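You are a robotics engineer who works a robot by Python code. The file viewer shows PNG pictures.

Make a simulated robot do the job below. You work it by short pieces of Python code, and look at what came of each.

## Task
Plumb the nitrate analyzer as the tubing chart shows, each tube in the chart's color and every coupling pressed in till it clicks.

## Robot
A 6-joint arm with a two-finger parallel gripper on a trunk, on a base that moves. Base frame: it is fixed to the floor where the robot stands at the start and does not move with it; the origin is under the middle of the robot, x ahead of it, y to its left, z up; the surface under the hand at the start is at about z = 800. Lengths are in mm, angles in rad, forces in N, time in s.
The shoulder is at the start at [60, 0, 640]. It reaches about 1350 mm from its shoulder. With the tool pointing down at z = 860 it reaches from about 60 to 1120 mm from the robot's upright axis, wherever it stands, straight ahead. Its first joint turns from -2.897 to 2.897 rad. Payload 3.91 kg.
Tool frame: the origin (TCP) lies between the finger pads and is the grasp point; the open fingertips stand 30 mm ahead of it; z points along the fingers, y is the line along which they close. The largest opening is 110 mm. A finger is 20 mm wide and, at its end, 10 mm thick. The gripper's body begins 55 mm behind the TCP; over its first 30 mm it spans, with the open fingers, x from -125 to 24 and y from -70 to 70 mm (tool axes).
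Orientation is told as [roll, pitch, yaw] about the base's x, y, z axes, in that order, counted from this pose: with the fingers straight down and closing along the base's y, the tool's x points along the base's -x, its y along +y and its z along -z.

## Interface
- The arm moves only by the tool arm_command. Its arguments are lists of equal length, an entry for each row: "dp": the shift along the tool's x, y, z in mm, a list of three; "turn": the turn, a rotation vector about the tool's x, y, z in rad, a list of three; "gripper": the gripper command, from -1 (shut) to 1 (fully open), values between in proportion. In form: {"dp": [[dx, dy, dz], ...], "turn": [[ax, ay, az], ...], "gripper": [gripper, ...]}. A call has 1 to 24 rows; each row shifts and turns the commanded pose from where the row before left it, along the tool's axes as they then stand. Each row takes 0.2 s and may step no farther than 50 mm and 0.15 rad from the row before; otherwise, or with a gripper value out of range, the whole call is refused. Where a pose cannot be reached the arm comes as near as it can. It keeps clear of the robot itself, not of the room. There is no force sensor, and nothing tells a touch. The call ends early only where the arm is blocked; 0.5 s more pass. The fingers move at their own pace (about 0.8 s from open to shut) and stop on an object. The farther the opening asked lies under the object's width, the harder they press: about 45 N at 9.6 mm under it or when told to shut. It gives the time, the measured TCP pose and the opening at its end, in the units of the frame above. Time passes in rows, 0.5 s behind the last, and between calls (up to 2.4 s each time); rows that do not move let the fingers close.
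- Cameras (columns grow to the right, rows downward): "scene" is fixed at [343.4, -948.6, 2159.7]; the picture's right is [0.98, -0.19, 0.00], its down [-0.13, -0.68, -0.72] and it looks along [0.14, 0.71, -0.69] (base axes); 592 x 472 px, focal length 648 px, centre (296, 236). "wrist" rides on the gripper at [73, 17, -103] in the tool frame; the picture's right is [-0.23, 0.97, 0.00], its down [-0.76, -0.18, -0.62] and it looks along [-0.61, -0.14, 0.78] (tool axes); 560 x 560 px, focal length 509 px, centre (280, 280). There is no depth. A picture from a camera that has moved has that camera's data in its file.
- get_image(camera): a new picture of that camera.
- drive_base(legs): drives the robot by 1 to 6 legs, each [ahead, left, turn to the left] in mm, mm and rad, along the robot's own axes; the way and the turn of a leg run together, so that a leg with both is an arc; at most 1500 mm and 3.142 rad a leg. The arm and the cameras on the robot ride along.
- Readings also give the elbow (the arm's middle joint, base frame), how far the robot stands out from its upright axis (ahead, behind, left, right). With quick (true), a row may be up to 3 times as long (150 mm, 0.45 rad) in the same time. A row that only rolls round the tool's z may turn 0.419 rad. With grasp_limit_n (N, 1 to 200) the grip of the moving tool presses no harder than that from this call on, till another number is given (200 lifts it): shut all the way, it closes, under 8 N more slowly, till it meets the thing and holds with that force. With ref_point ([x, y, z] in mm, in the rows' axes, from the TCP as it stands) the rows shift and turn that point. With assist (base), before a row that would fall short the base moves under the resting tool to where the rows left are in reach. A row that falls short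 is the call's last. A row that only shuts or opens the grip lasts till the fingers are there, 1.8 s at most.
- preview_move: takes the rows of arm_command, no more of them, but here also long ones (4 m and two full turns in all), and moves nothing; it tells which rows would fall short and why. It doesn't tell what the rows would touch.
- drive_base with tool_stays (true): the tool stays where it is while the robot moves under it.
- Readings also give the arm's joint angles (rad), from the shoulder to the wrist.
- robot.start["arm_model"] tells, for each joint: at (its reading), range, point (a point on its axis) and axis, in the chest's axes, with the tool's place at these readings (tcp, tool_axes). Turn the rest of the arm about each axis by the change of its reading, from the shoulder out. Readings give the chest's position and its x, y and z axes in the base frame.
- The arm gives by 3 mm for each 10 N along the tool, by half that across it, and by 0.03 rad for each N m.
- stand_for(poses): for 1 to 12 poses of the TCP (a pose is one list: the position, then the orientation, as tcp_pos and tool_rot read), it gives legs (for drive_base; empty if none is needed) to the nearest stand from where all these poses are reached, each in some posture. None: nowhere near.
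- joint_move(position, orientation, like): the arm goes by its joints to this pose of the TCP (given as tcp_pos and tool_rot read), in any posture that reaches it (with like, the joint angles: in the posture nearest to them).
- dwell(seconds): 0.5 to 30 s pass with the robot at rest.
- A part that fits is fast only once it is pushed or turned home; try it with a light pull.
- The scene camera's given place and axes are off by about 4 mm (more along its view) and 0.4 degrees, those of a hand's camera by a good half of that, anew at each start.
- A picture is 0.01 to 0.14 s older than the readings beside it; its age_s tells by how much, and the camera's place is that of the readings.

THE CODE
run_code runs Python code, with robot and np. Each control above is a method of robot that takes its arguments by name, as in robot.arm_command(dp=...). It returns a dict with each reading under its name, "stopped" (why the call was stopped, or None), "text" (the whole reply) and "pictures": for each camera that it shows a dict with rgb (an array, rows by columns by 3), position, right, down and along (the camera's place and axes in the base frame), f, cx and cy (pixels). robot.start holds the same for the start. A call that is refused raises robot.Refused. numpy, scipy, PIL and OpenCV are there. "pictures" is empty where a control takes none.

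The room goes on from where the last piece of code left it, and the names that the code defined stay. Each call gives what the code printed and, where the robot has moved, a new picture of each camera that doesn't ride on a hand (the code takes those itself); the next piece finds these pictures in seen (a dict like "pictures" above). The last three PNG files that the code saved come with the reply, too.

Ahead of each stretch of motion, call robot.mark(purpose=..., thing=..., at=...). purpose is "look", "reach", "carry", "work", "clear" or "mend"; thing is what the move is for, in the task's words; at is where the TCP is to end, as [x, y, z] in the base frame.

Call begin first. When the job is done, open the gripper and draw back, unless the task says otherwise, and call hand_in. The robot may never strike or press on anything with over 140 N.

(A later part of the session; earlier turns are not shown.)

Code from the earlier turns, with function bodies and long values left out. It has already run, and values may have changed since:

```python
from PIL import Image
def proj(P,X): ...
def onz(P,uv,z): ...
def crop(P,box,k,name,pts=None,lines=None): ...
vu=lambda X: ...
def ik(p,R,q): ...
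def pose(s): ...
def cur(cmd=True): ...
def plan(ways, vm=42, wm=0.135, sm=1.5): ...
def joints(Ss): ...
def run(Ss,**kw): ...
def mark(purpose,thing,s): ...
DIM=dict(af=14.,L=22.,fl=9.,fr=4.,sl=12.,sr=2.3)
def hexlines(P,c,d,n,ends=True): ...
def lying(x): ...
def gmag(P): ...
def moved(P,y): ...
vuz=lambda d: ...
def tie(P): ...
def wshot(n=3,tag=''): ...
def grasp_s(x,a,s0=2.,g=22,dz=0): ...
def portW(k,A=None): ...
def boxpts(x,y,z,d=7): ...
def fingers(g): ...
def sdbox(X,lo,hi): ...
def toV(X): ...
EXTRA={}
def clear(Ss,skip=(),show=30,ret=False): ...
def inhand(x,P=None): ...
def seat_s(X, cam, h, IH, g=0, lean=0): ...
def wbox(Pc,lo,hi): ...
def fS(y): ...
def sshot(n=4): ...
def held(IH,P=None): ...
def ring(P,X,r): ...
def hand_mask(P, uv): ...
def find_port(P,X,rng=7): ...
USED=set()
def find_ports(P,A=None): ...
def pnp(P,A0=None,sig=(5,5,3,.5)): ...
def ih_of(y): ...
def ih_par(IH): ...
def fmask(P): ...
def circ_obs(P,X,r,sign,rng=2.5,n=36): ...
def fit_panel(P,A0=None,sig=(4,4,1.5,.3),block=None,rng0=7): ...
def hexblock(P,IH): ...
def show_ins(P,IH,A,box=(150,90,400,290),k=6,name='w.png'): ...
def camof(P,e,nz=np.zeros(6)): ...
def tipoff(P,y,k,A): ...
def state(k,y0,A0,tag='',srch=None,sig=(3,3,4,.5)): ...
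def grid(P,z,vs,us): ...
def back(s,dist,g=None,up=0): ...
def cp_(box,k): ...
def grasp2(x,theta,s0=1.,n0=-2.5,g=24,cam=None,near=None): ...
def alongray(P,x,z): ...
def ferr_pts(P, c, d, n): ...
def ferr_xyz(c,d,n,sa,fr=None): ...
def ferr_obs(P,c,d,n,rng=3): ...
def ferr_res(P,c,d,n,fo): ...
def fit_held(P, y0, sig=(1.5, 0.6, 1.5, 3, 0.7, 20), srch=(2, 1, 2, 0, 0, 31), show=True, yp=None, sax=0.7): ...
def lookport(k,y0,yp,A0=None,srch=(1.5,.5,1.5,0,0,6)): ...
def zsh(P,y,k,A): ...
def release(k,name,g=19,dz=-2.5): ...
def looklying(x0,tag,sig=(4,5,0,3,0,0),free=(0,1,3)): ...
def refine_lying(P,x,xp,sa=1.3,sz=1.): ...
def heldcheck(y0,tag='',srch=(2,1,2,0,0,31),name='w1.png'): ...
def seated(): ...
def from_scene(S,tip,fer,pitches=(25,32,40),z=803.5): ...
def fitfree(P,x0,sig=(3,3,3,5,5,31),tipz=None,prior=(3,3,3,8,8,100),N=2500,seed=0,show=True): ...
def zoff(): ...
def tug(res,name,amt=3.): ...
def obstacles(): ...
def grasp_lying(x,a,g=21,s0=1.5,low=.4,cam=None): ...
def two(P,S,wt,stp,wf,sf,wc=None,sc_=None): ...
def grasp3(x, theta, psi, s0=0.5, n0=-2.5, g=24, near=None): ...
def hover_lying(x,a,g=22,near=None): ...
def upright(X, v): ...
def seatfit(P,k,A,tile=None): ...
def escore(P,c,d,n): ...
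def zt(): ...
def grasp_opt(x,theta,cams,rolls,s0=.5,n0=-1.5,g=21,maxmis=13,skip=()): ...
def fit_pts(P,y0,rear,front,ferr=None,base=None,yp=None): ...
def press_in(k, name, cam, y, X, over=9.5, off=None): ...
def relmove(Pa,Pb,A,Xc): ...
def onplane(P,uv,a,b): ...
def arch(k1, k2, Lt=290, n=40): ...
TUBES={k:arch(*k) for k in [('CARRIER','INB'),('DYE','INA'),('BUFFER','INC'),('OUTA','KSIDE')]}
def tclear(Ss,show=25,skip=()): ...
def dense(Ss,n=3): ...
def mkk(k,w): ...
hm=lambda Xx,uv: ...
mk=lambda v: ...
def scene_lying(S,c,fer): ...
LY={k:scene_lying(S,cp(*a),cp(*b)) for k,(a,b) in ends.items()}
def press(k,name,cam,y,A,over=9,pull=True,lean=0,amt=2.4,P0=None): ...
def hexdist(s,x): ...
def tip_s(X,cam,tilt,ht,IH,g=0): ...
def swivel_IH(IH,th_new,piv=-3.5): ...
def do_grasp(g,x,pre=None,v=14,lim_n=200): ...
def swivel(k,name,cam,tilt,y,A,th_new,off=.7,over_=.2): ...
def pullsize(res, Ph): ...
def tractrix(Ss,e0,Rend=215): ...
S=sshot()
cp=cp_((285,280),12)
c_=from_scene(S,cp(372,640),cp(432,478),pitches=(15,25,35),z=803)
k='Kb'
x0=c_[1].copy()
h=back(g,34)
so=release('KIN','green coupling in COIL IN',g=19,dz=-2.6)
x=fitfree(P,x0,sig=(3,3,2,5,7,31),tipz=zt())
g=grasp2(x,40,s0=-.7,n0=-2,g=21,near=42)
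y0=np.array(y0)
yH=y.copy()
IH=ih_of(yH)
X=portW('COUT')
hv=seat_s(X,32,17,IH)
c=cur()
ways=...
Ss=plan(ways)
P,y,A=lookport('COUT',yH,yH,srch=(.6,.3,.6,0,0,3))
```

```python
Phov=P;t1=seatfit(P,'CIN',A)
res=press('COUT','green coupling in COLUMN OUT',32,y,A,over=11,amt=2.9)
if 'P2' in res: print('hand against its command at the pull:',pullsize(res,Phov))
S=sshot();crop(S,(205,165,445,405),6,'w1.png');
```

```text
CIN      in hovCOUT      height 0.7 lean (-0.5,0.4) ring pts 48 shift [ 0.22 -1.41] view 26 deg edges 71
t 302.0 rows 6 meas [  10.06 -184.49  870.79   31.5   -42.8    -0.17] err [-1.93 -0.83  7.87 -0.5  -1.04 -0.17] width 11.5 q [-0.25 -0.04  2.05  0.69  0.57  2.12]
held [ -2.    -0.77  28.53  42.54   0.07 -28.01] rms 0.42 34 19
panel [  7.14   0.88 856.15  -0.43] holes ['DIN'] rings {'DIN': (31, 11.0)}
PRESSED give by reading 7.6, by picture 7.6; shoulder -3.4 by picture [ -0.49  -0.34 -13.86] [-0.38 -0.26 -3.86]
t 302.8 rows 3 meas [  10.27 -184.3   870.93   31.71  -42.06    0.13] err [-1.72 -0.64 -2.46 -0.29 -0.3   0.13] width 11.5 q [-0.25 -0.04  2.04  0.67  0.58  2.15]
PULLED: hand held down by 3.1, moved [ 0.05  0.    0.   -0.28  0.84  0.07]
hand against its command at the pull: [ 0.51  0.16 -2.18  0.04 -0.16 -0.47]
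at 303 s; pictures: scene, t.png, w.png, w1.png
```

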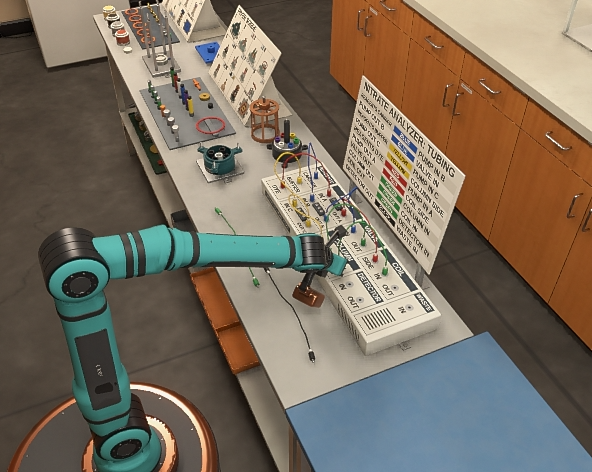

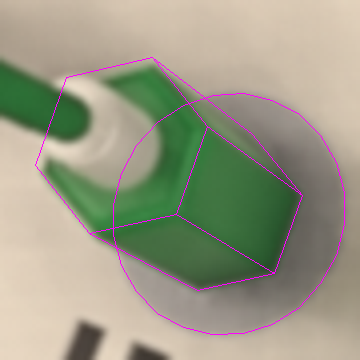

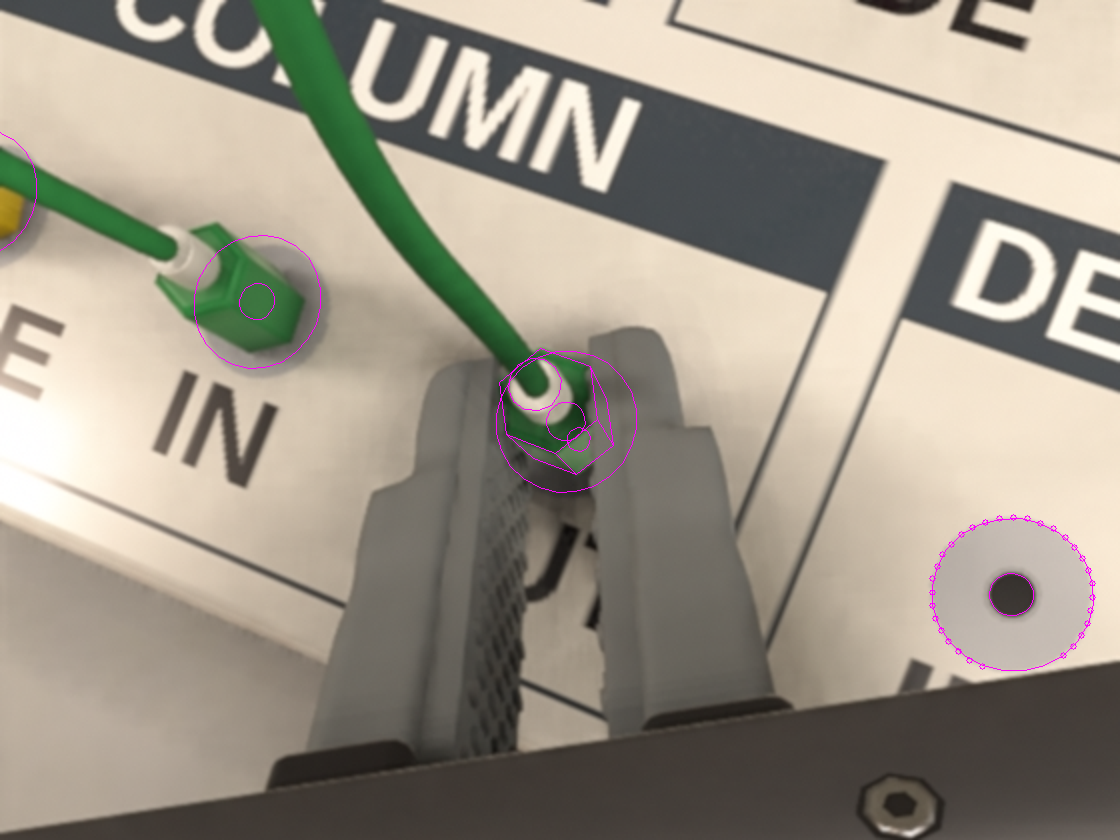

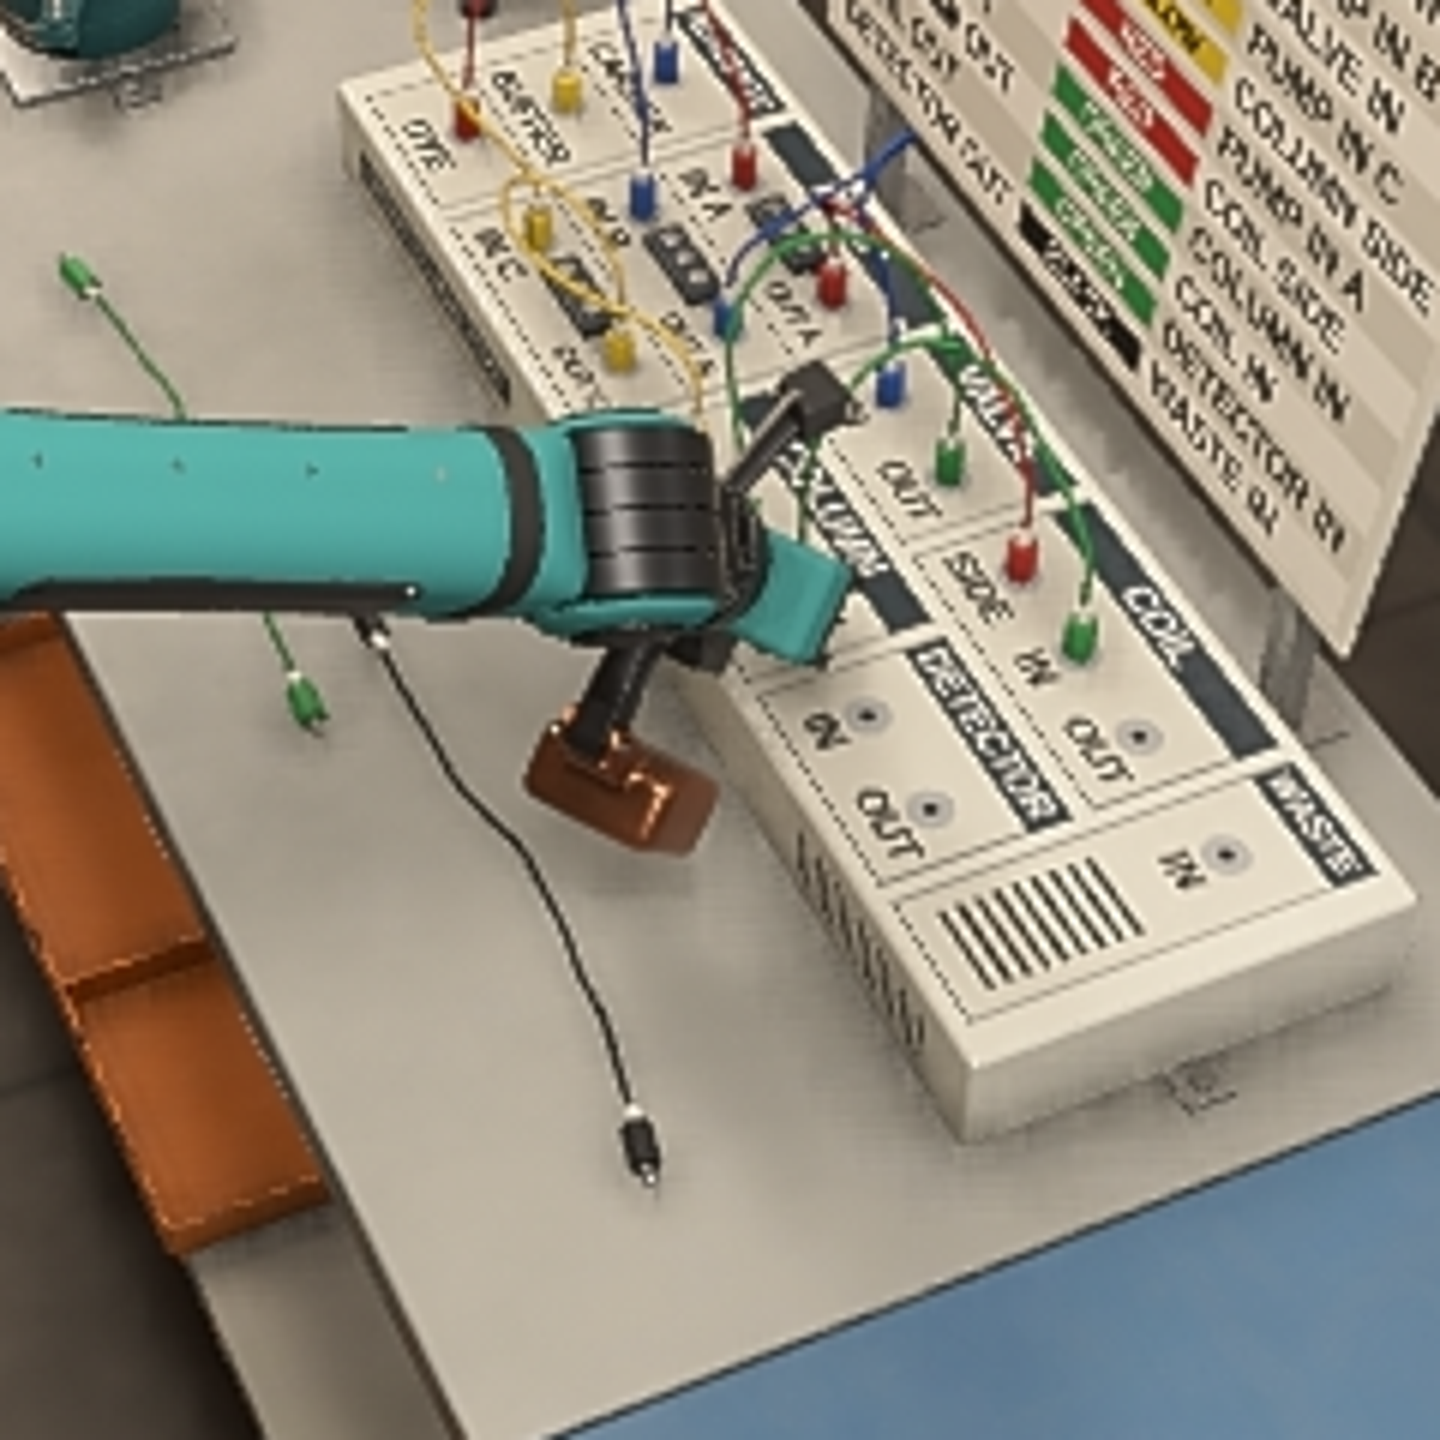

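```python
USED.add('COUT');seated();TUBES[('KIN','COUT')]=arch('KIN','COUT')
x=LY['G1b'].copy();x[:2]+=[2,0];x[3]=267;g=grasp_lying(x,56.5,g=22,s0=-.5);h=g.copy();h[2]+=26;h[1]+=5
so=cur();so[2]-=2.6;so[6]=19
ways=[np.r_[back(so,22),14],back(so,48,22,10),[-110,-175,925,52,0,0,22],[-195,-105,880,83,46,0,22],np.r_[h,24]]
Ss=plan(ways);print(len(Ss),np.abs(joints(Ss)).max(0));clear(dense(Ss)[6:]);tclear(dense(Ss)[3:]);clear([g]);print(ik(*pose(g),joints(Ss)[-1]))
so=release('COUT','green coupling in COLUMN OUT',g=19,dz=-2.6)
mark('reach','green tube, right coupling',g)
run(plan(ways))
P,x=looklying(x,'hovG1b')
xp=LY['G1b'].copy();xp[0]=x[0];xp[3]=x[3];x=refine_lying(P,x,xp,sa=1.5,sz=1.5)
```

```text
20 [0.9  0.13 2.04 0.68 1.74 2.45]
clear: [(6.3, 'fing', 'COUT', 0), (22.4, 'fing', 'Ka', 53), (25.1, 'fing', 'table', 53), (25.7, 'fing', 'analyzer', 0)]
tubes: [(5.0, 'fing', 'KIN', 0)]
clear: [(-0.9, 'fing', 'table', 0), (4.0, 'cam', 'table', 0), (10.1, 'fing', 'Ka', 0)]
[-0.9   0.15  2.05 -0.68  1.7   2.48]
t 303.7 rows 2 meas [   9.62 -184.5   872.24   31.75  -41.83    0.17] err [-2.36 -0.84  1.46 -0.25 -0.07  0.17] width 18.7 q [-0.25 -0.04  2.04  0.66  0.59  2.15]
t 308.1 rows 20 meas [-201.33  -93.19  835.81   86.7    56.21   -0.03] err [-1.64 -0.55  1.36 -0.3  -0.29 -0.03] width 21.7 q [-0.9   0.12  2.02 -0.68  1.74  2.46]
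lying [-201.26  -97.51  806.6   265.72    0.      0.  ] 0.34 80 from [-199.72  -98.14  806.6   267.  ]
refined [-201.4   -98.17  806.4   265.74]
at 308 s; pictures: scene, w.png
```

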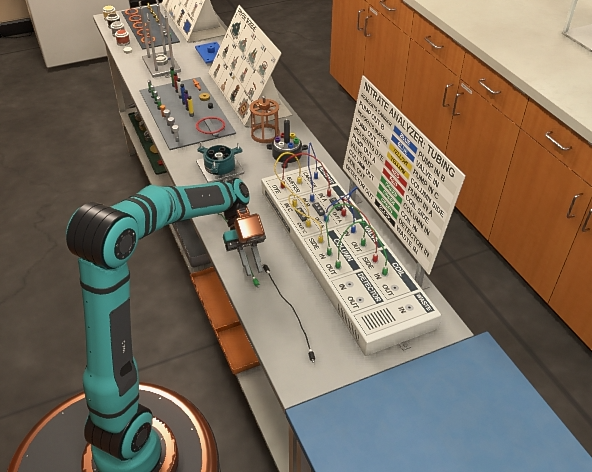

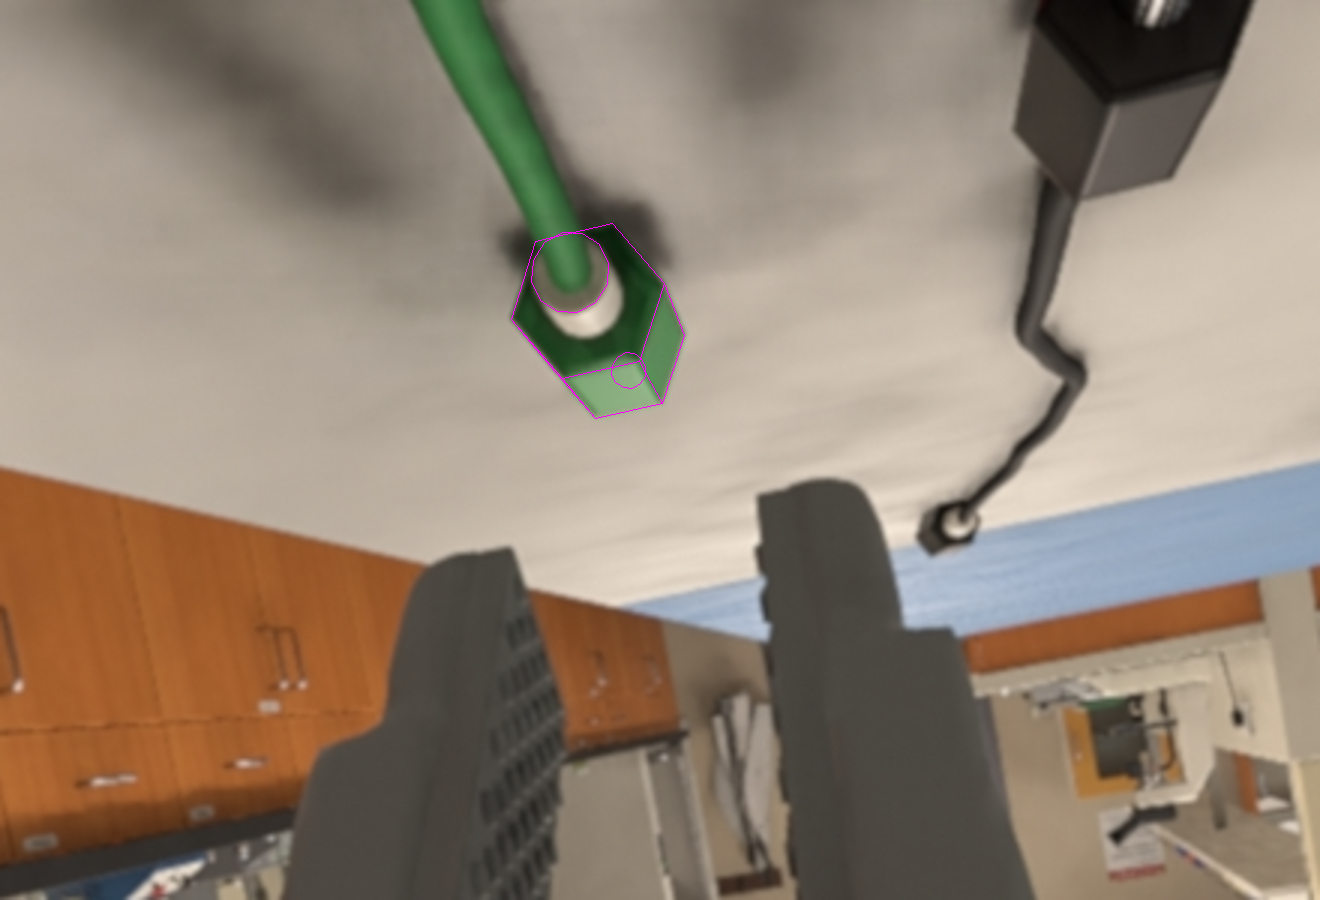

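```python
g=grasp_lying(x,56.5,g=21.5,s0=-1.2);print(g,zt());clear([g])
y0=do_grasp(g,x)
P=wshot(tag='heldG1b');y0=np.array(y0);y0[1]=-.7;y0[3]+=1.4;y0[0]-=.5;y0[2]-=.7
y=fit_held(P,y0,sig=(1.5,.6,1.5,.8,.7,20),srch=(.8,.3,.3,0,0,3),yp=y0)
c=proj(P,held(ih_of(y),P)[0]).astype(int);box=(c[0]-70,c[1]-55,c[0]+70,c[1]+55);crop(P,box,8,'w1.png',lines=hexlines(P,*held(ih_of(y),P)));
```

```text
[-201.31  -96.97  808.26   85.74   56.5     0.     21.5 ] 800.6045297598214
clear: [(-1.1, 'fing', 'table', 0), (3.8, 'cam', 'table', 0), (11.3, 'fing', 'Ka', 0)]
t 309.9 rows 6 meas [-203.16  -97.21  809.09   85.66   56.38    0.13] err [-1.85 -0.24  0.83 -0.07 -0.12  0.13] width 13.2 q [-0.9   0.14  2.04 -0.67  1.71  2.49]
expected [ 0.88  0.   32.02 33.5   0.    0.  ]
held [ 0.15 -0.63 31.78 33.53 -0.23 -0.26] rms 0.35 55 17
at 310 s; pictures: scene, w1.png
```

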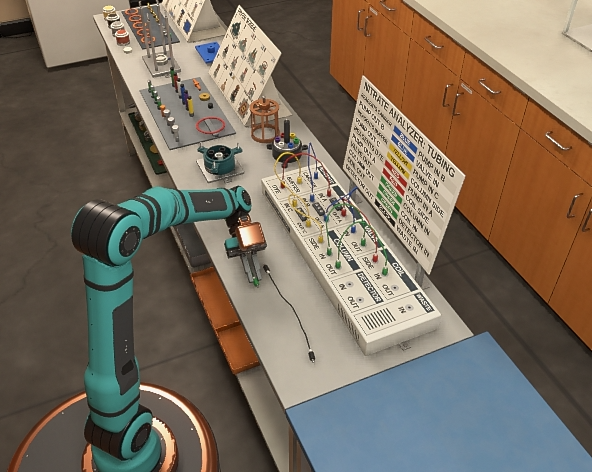

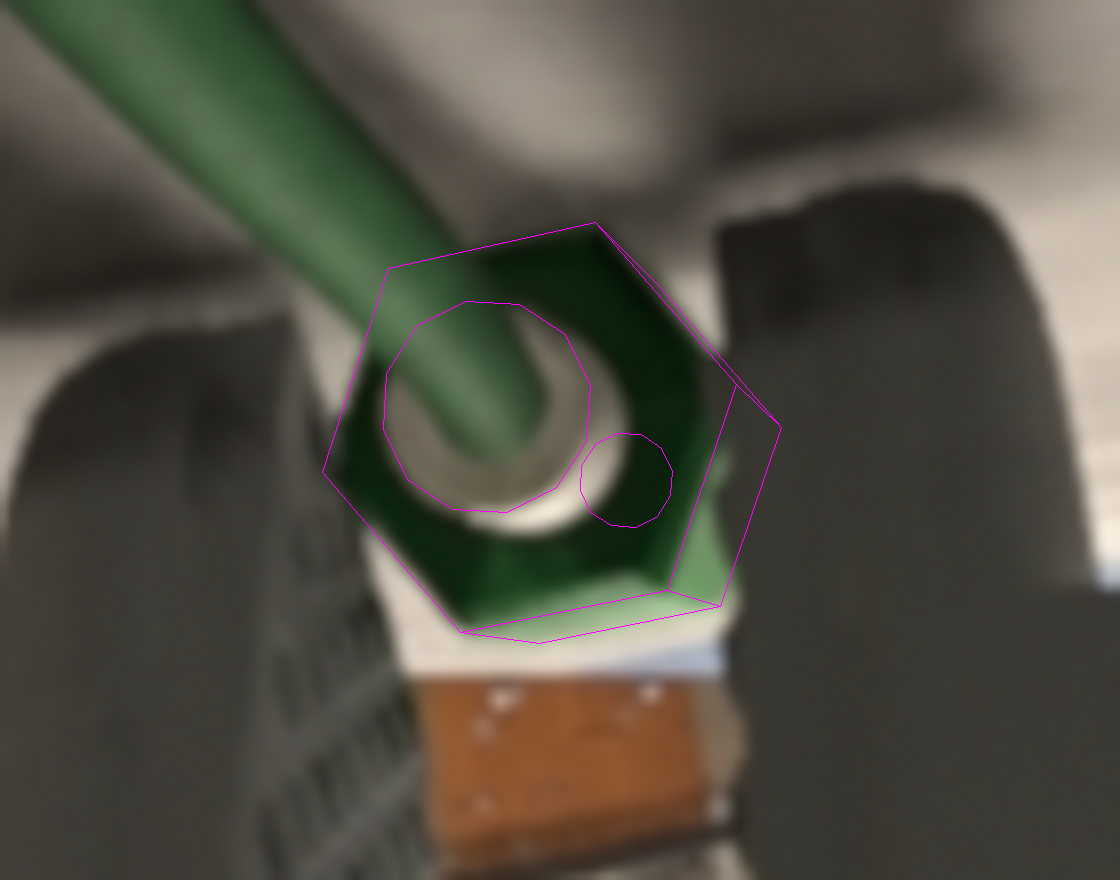

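```python
yH=y.copy();IH=ih_of(yH);X=portW('KOUT');hv=seat_s(X,60,17,IH,lean=.8);hv[0]+=1.8;hv[1]+=.7
c=cur()
ways=[[c[0]-1,c[1]-12,c[2]+32,87,53,0,0,32],[-200,-290,915,90,42,0,0],[-135,-500,1000,90,15,0,0],[10,-510,990,84,-15,0,0],[85,-420,940,68,-30,0,0],[hv[0]-8,hv[1]-26,hv[2]+16,61,-33,0,0,36],np.r_[hv,20]]
Ss=plan(ways,vm=46);print(len(Ss),np.abs(joints(Ss)).max(0));clear(dense(Ss)[3:]);tclear(dense(Ss)[3:]);tractrix(Ss,(-200,233));clear([seat_s(X,60,0,IH,lean=.8)])
```

```text
24 [0.89 0.26 2.08 0.7  1.71 2.47]
clear: [(15.1, 'fing', 'table', 0), (22.8, 'fing', 'Ka', 0), (23.4, 'fing', 'analyzer', 68), (25.4, 'cam', 'table', 0), (26.9, 'copper', 'analyzer', 68)]
tubes: []
free end [[-200.0, 224.0], [-200.0, 153.0], [-200.0, 14.0], [-193.0, -130.0], [-173.0, -269.0], [-147.0, -326.0], [-138.0, -338.0], [-138.0, -338.0]] -> [-137. -338.] distance 252
clear: [(6.4, 'fing', 'analyzer', 0), (9.9, 'copper', 'analyzer', 0)]
at 310 s; pictures: none, as the robot has not moved
```

```python
mark('carry','green tube to COIL OUT',hv)
run(Ss)
P,y,A=lookport('KOUT',yH,yH,srch=(.6,.3,.6,0,0,3))
```

```text
t 315.1 rows 24 meas [ 110.44 -315.42  891.02   60.1   -32.95   -0.05] err [-3.75 -0.38  1.21  0.1  -0.22 -0.05] width 13.2 q [-0.02  0.24  1.62  0.6   1.15  1.67]
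held [ 0.6  -0.93 32.25 31.22 -1.72 -0.19] rms 0.45 58 15
panel [  8.29   1.02 861.8   -0.47] holes ['DOUT'] rings {'KOUT': (7, 11.08), 'DOUT': (25, 11.15), 'WASTE': (8, 11.04)}
tip, shoulder [-0.73  2.54  6.06] [-0.6   2.16 16.05]
at 315 s; pictures: scene, w.png, w1.png
```

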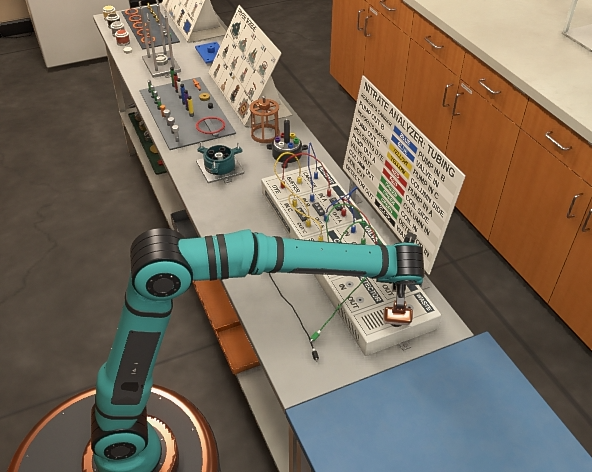

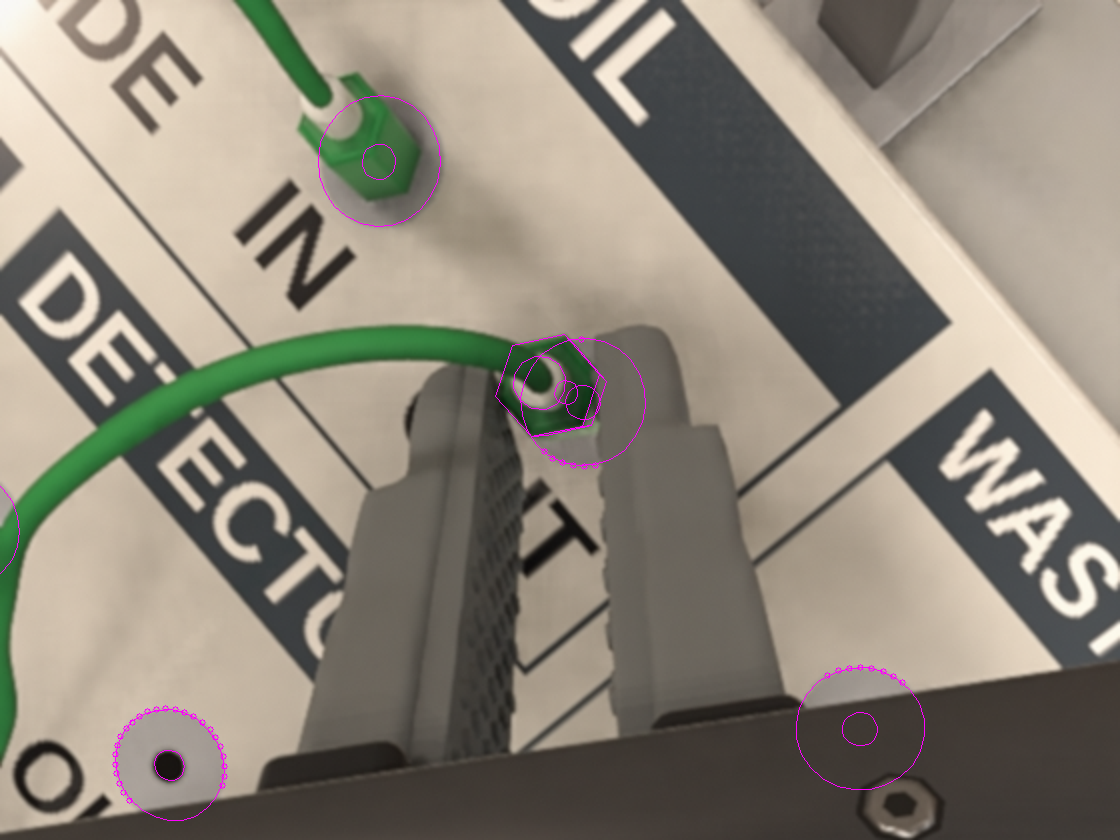

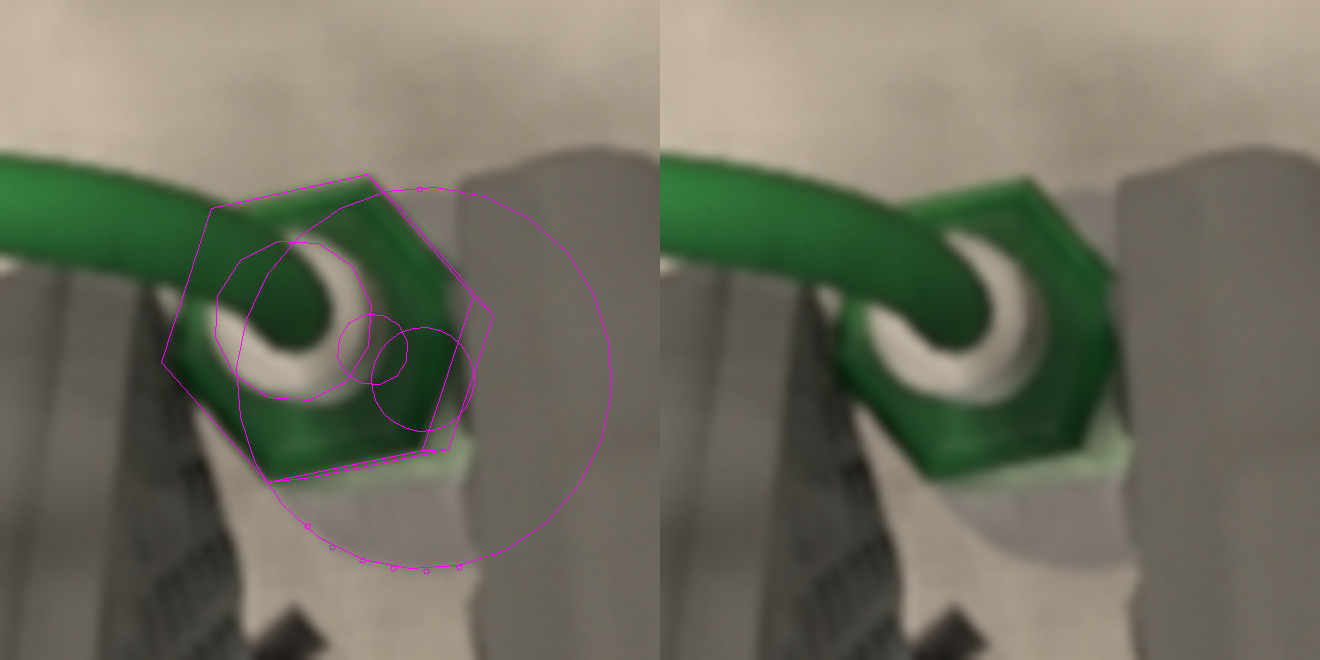

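```python
print(np.round(cur(),2)); print(np.round(yH,2), np.round(A,2), USED)
```

```text
[ 114.2  -315.05  889.82   60.    -32.73    0.      0.  ]
[ 0.15 -0.63 31.78 33.53 -0.23 -0.26] [  8.29   1.02 861.8   -0.47] {'OUTA', 'KSIDE', 'CSIDE', 'COUT', 'VIN', 'OUTB', 'CIN', 'CARRIER', 'OUTC', 'INC', 'VOUT', 'INA', 'KIN', 'BUFFER', 'DYE', 'INB'}
at 315 s; pictures: none, as the robot has not moved
```

```python
Phov=P
res=press('KOUT','green coupling in COIL OUT',60,yH,A,over=10,lean=.8,amt=2.8)
try:
    pullsize(res,Phov)
except Exception as e: print('no pull',e)
print(np.round(cur(),2))
```

```text
t 316.5 rows 6 meas [ 110.86 -316.    872.94   60.19  -34.03   -0.33] err [-3.98  0.01  9.44  0.19 -1.31 -0.33] width 13.2 q [-0.01  0.25  1.65  0.63  1.12  1.63]
held [ 0.18 -0.72 31.82 34.23 -0.64  1.17] rms 0.27 53 15
panel [ 10.82   1.34 853.93  -0.87] holes [] rings {'KOUT': (5, 11.02), 'DOUT': (21, 11.09)}
PRESSED give by reading 8.5, by picture 7.9; shoulder -1.8 by picture [ -0.69   0.27 -12.26] [-0.46  0.44 -2.26]
t 317.4 rows 3 meas [ 111.11 -315.95  873.04   60.19  -33.      0.  ] err [-3.72  0.07 -1.45  0.19 -0.27  0.  ] width 13.2 q [-0.02  0.25  1.64  0.61  1.13  1.65]
PULLED: hand held down by 2.1, moved [-0.01 -0.08  0.06 -0.68  0.8   0.05]
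[ 114.83 -316.01  874.49   60.    -32.73    0.      0.  ]
at 317 s; pictures: scene, w.png
```

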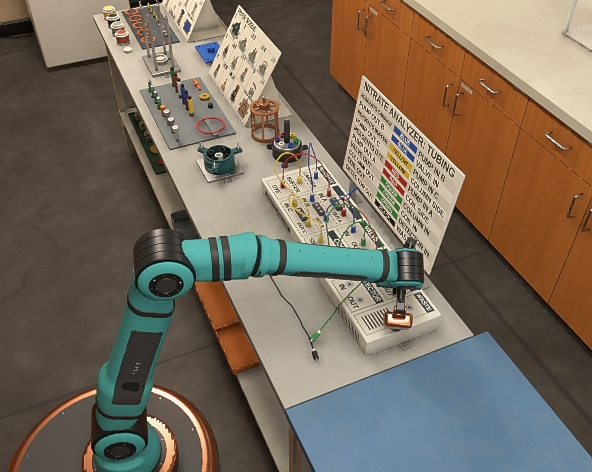

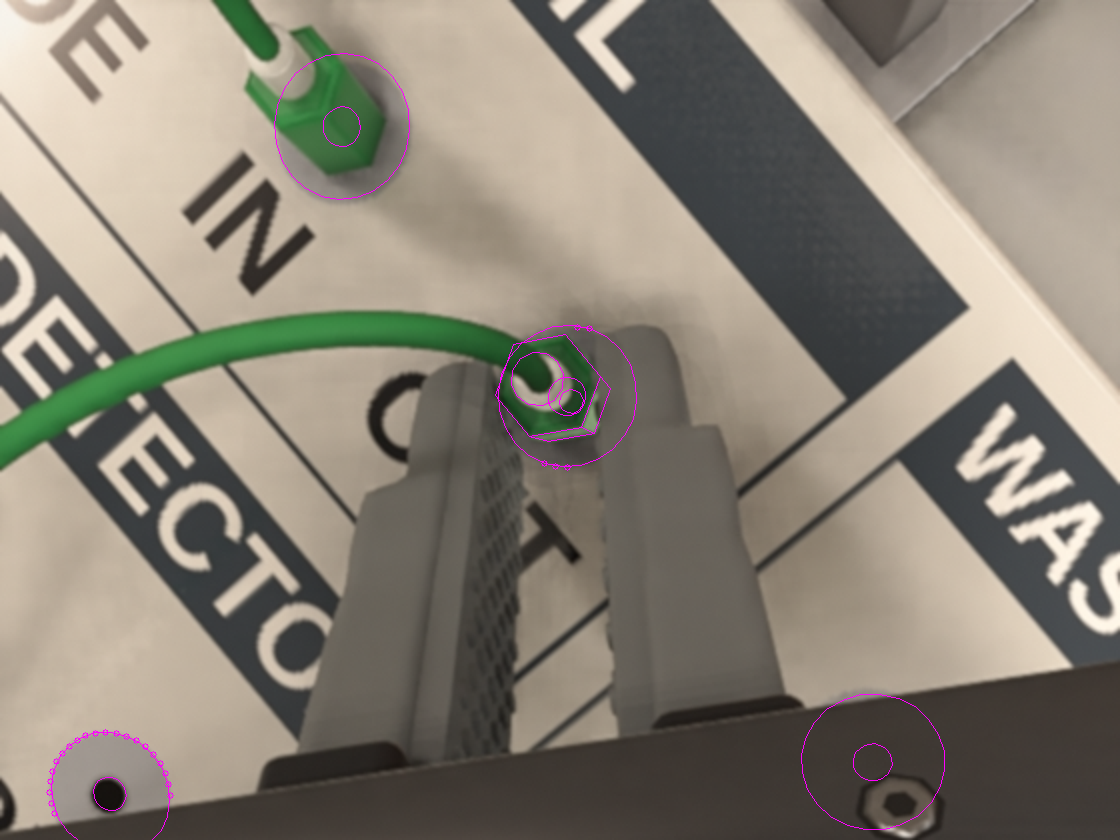

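```python
print(pullsize(res,Phov))
S=sshot()
crop(S,(280,290,350,370),12,'s.png')
```

```text
[ 0.21 -0.35 -1.21  0.03  0.08  0.08]
at 317 s; pictures: s.png
```

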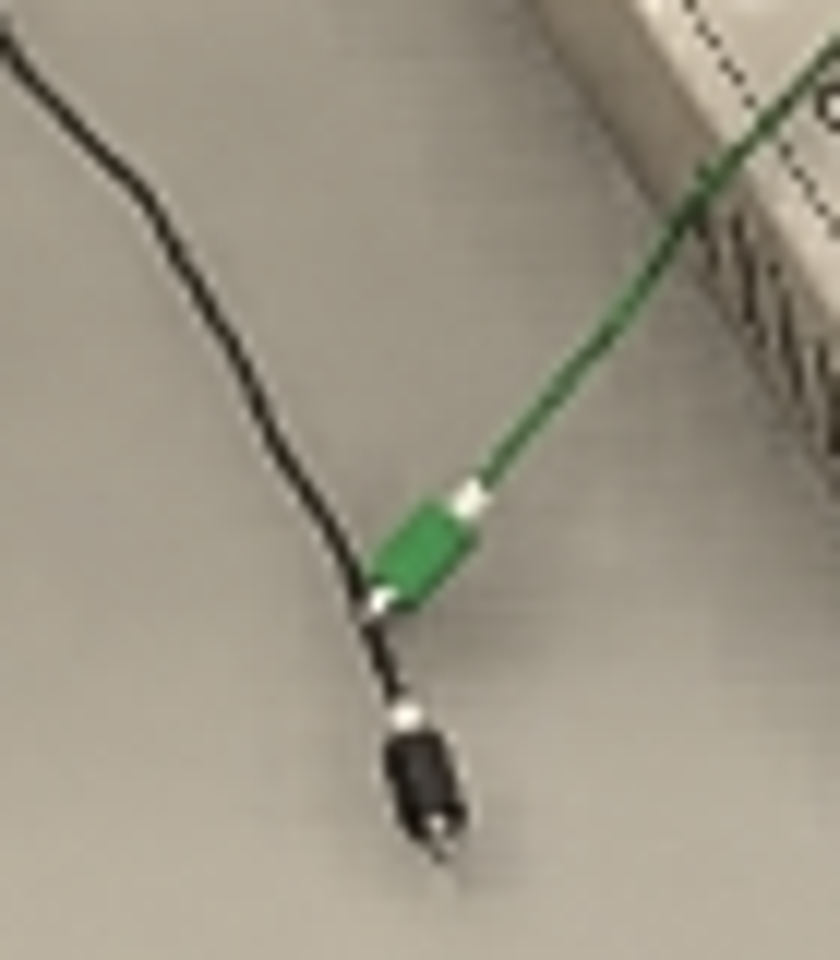

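```python
USED.add('KOUT');seated()
cp=cp_((280,290),12)
c_=from_scene(S,cp(366,616),cp(474,492),(22,30,38),z=803)
xKb=scene_lying(S,cp(424,783),cp(405,714));print('Kb',xKb)
for p in [(0,40),(140,190),(270,430),(345,555),(395,690)]:
    print(np.round(vu(onz(S,cp(*p),803)),1))
print(EXTRA.keys(),TUBES.keys())
print(EXTRA['Kb'],EXTRA['Ka'])
```

```text
[-131.84 -339.28  811.25  198.86   22.      0.  ] len 35.4
[-132.89 -341.21  813.99  193.55   30.      0.  ] len 35.5
[-134.27 -343.05  816.12  187.74   38.      0.  ] len 36.6
Kb [-157.68 -392.96  806.6   257.07    0.      0.  ]
[-155.6 -161.2]
[-144.4 -215.6]
[-146.3 -290.3]
[-145.7 -328.3]
[-151.2 -365.3]
dict_keys(['CARRIER', 'INB', 'INA', 'DYE', 'BUFFER', 'INC', 'OUTA', 'KSIDE', 'OUTB', 'VIN', 'Kb', 'Ka', 'OUTC', 'CSIDE', 'VOUT', 'CIN', 'KIN', 'COUT', 'KOUT']) dict_keys([('CARRIER', 'INB'), ('DYE', 'INA'), ('BUFFER', 'INC'), ('OUTA', 'KSIDE'), ('OUTB', 'VIN'), ('OUTC', 'CSIDE'), ('VOUT', 'CIN'), ('KIN', 'COUT')])
([np.float64(-174.23884013717895), np.float64(-411.4383887903308), 800], [np.float64(-159.23884013717895), np.float64(-371.4383887903308), 813.5]) ([np.float64(-162.3920593245484), np.float64(-78.94937452380054), 800], [np.float64(-147.3920593245484), np.float64(-38.949374523800536), 813.5])
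at 317 s; pictures: none, as the robot has not moved
```

```python
tug(res,'green coupling in COIL OUT',3.9);print(pullsize(res,Phov))
```

```text
t 317.9 rows 2 meas [ 111.06 -315.96  873.04   60.12  -33.     -0.1 ] err [-3.77  0.06 -2.55  0.12 -0.27 -0.1 ] width 13.2 q [-0.02  0.25  1.65  0.61  1.13  1.65]
PULLED: hand held down by 3.2, moved [-0.02 -0.08  0.07 -0.79  0.74  0.02]
[ 0.2  -0.36 -2.31 -0.05  0.01  0.05]
at 318 s; pictures: scene
```

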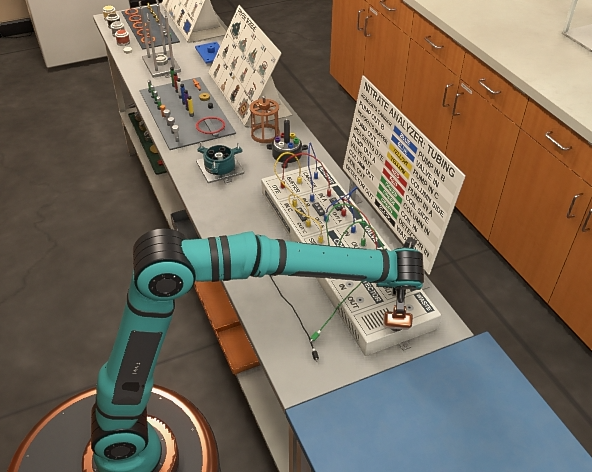

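```python
x0=c_[1].copy()
EXTRA['Kb']=([xKb[0]-9,xKb[1]-20,800],[xKb[0]+9,xKb[1]+20,813.5])
g=grasp2(x0,42,s0=-.5,n0=-2,g=22,near=20);h=back(g,34);print(g,h)
so=cur();so[2]-=3.5;so[6]=19
ways=[np.r_[back(so,22),14],np.r_[back(so,50,22,6),30],[35,-345,952,46,-12,0,22],[-75,-340,925,24,12,0,22],np.r_[back(g,65),36],np.r_[h,24]]
_cur=cur
Ss=plan([np.r_[so,5]]+ways);clear(dense(Ss));tclear(dense(Ss));print(np.round(Ss,1))
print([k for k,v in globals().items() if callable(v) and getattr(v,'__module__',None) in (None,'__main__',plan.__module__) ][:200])
```

```text
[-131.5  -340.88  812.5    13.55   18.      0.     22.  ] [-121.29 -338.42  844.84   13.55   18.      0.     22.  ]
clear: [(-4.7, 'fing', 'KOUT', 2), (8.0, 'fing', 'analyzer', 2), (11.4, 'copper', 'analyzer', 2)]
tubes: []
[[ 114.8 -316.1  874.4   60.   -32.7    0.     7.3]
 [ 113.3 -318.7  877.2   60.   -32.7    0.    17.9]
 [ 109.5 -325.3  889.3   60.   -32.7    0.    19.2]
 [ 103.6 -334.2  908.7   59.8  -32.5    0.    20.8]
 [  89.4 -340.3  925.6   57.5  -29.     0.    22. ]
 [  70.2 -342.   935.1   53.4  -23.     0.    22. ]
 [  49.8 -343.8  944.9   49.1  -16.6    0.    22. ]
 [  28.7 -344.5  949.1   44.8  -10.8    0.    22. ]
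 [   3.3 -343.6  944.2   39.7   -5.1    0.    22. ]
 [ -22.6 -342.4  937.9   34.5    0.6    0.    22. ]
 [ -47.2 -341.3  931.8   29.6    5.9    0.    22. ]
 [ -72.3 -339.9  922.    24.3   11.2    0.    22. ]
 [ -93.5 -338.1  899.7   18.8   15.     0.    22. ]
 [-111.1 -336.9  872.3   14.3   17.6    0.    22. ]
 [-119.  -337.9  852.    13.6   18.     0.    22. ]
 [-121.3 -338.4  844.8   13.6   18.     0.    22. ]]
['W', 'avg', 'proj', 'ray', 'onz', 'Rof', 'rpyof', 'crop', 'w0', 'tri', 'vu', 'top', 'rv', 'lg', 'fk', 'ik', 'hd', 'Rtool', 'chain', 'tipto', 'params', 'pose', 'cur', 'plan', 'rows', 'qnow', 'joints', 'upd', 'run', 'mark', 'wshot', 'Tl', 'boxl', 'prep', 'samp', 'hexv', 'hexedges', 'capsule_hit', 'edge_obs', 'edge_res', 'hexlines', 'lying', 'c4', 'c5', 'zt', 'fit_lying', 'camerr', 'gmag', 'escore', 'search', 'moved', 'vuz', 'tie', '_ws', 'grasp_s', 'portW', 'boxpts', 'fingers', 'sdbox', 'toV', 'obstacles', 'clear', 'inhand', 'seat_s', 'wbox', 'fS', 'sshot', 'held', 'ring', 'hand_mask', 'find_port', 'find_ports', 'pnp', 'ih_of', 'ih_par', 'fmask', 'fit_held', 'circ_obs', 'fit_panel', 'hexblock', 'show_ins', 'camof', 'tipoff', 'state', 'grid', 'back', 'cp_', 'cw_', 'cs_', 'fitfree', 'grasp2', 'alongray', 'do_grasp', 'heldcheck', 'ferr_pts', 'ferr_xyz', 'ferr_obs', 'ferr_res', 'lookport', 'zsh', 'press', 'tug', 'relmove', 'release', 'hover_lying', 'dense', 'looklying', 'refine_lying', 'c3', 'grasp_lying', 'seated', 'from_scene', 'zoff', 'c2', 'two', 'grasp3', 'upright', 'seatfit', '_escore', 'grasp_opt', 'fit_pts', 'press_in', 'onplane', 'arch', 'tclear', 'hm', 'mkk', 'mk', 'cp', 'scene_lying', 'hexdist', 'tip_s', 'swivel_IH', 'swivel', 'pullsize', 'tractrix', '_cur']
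at 318 s; pictures: none, as the robot has not moved
```

```python
so=release('KOUT','green coupling in COIL OUT',g=19,dz=-3.5)
Pr=wshot(tag='relKOUT')
mark('reach','free green coupling',h)
Ss=plan(ways)
try: print(np.round(joints(Ss),2))
except Exception as e: print(e)
run(Ss)
P=wshot(tag='hovG1b');Image.fromarray(P['rgb']).resize((1120,1120),Image.BICUBIC).save('w.png')
x=fitfree(P,x0,sig=(3,3,2,5,7,31),tipz=zt())
a_=crop(Pr,(150,80,410,300),3,'r.png')
```

```text
t 318.6 rows 2 meas [ 111.49 -316.77  872.54   60.12  -33.     -0.1 ] err [-3.34 -0.76  0.45  0.12 -0.27 -0.1 ] width 19.1 q [-0.02  0.25  1.65  0.61  1.13  1.65]
[[-0.02  0.25  1.64  0.6   1.13  1.66]
 [-0.01  0.25  1.63  0.6   1.15  1.66]
 [ 0.01  0.23  1.61  0.59  1.18  1.67]
 [ 0.    0.21  1.6   0.53  1.2   1.74]
 [-0.02  0.17  1.6   0.4   1.21  1.88]
 [-0.05  0.15  1.6   0.27  1.25  2.03]
 [-0.08  0.12  1.61  0.16  1.3   2.17]
 [-0.1   0.1   1.64  0.07  1.34  2.3 ]
 [-0.12  0.09  1.66 -0.    1.39  2.43]
 [-0.14  0.08  1.69 -0.06  1.46  2.55]
 [-0.16  0.07  1.72 -0.09  1.52  2.66]
 [-0.16  0.07  1.77 -0.1   1.54  2.76]
 [-0.16  0.07  1.83 -0.09  1.54  2.84]
 [-0.15  0.07  1.87 -0.09  1.51  2.85]
 [-0.15  0.07  1.88 -0.09  1.49  2.85]]
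t 322.0 rows 15 meas [-124.19 -337.07  843.46   13.53   17.93    0.05] err [-2.9   1.34 -1.38 -0.02 -0.07  0.05] width 22.4 q [-0.15  0.06  1.89 -0.09  1.49  2.86]
free [-136.65 -343.19  811.02  199.51   18.62   17.85] rms 0.66 64 12 score 6.1
at 322 s; pictures: scene, w.png, w1.png, r.png
```

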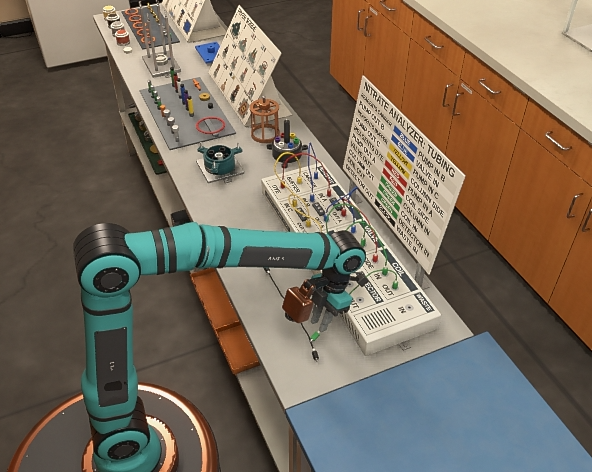

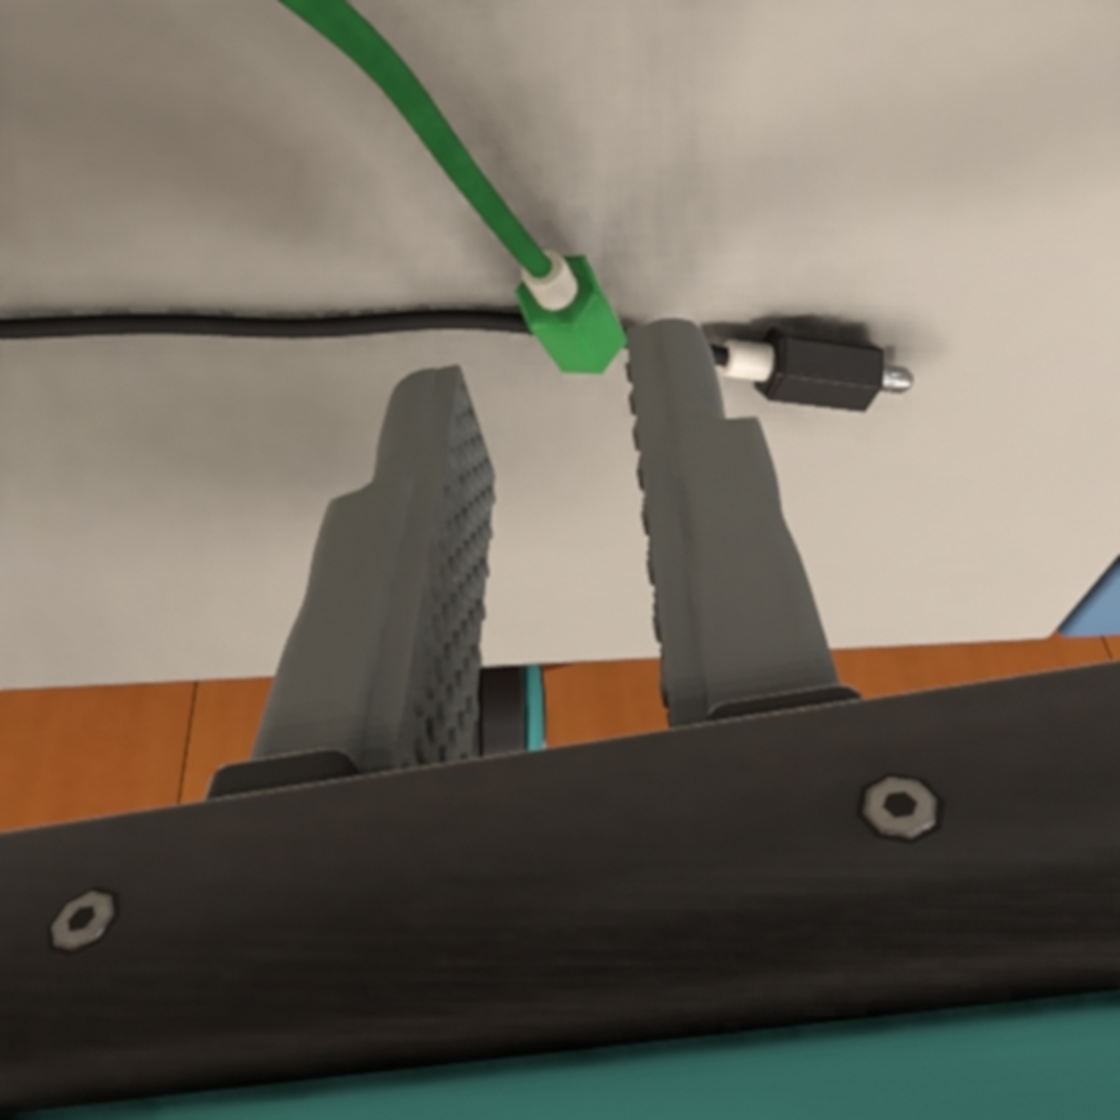

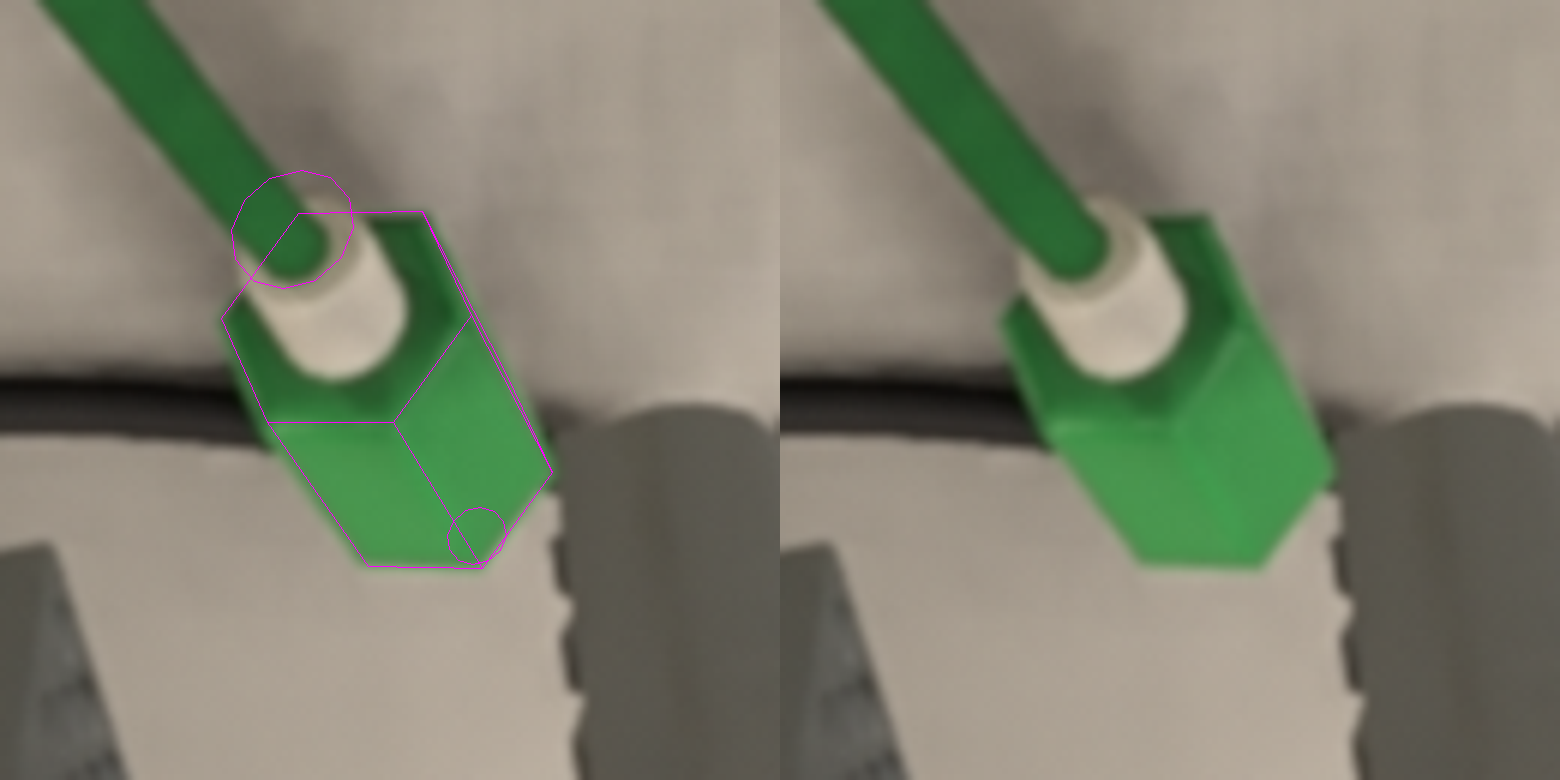

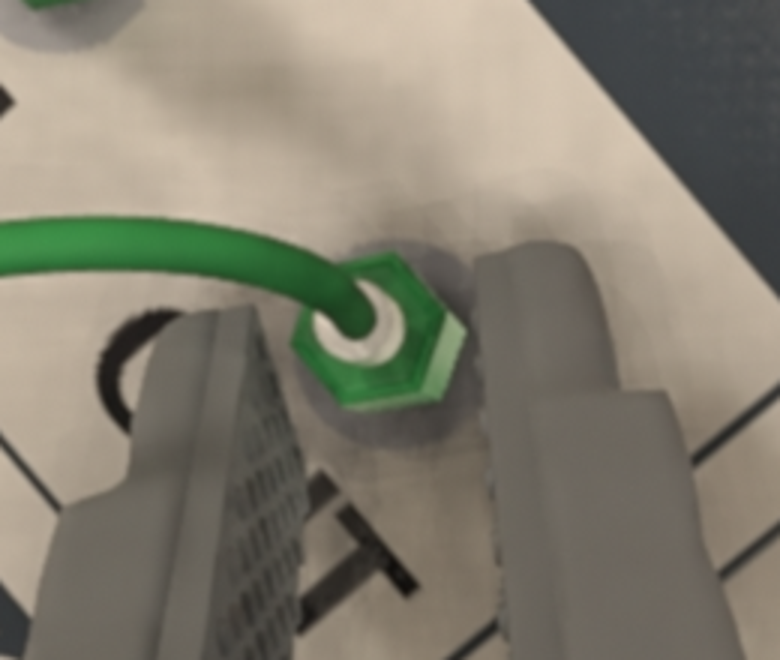

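```python
print(DIM)
for p in [(0,326),(250,328),(440,320),(515,322),(720,355)]:
    print(np.round(vu(onz(P,np.array(p)/2-.25,zt()+2)),1))
print(zt())
for x_ in ([-136,-343,812,199,25,18],[-135,-342,814,198,30,18]):
    xx=fitfree(P,np.array(x_,float),sig=(1,1,1,2,2,4),tipz=None,prior=(5,5,5,10,10,100))
    c,d,n=lying(xx);print('tip',np.round(toV((c+d*(DIM['L']/2+8))[None]),1))
```

```text
{'af': 12.85, 'L': 20.8, 'fl': 10.0, 'fr': 3.45, 'sl': 10.0, 'sr': 2.0}
[-140.2 -240.2]
[-142.9 -284.1]
[-142.6 -319. ]
[-143.8 -333. ]
[-154.5 -373.5]
802.2493932770119
free [-130.23 -342.19  817.6   199.26   20.17   16.09] rms 0.6 66 12 score 6.0
tip [[-146.5 -347.9  811.3]]
free [-130.16 -342.22  817.81  199.07   21.16   15.82] rms 0.44 58 12 score 5.73
tip [[-146.4 -347.8  811.2]]
at 322 s; pictures: w1.png
```

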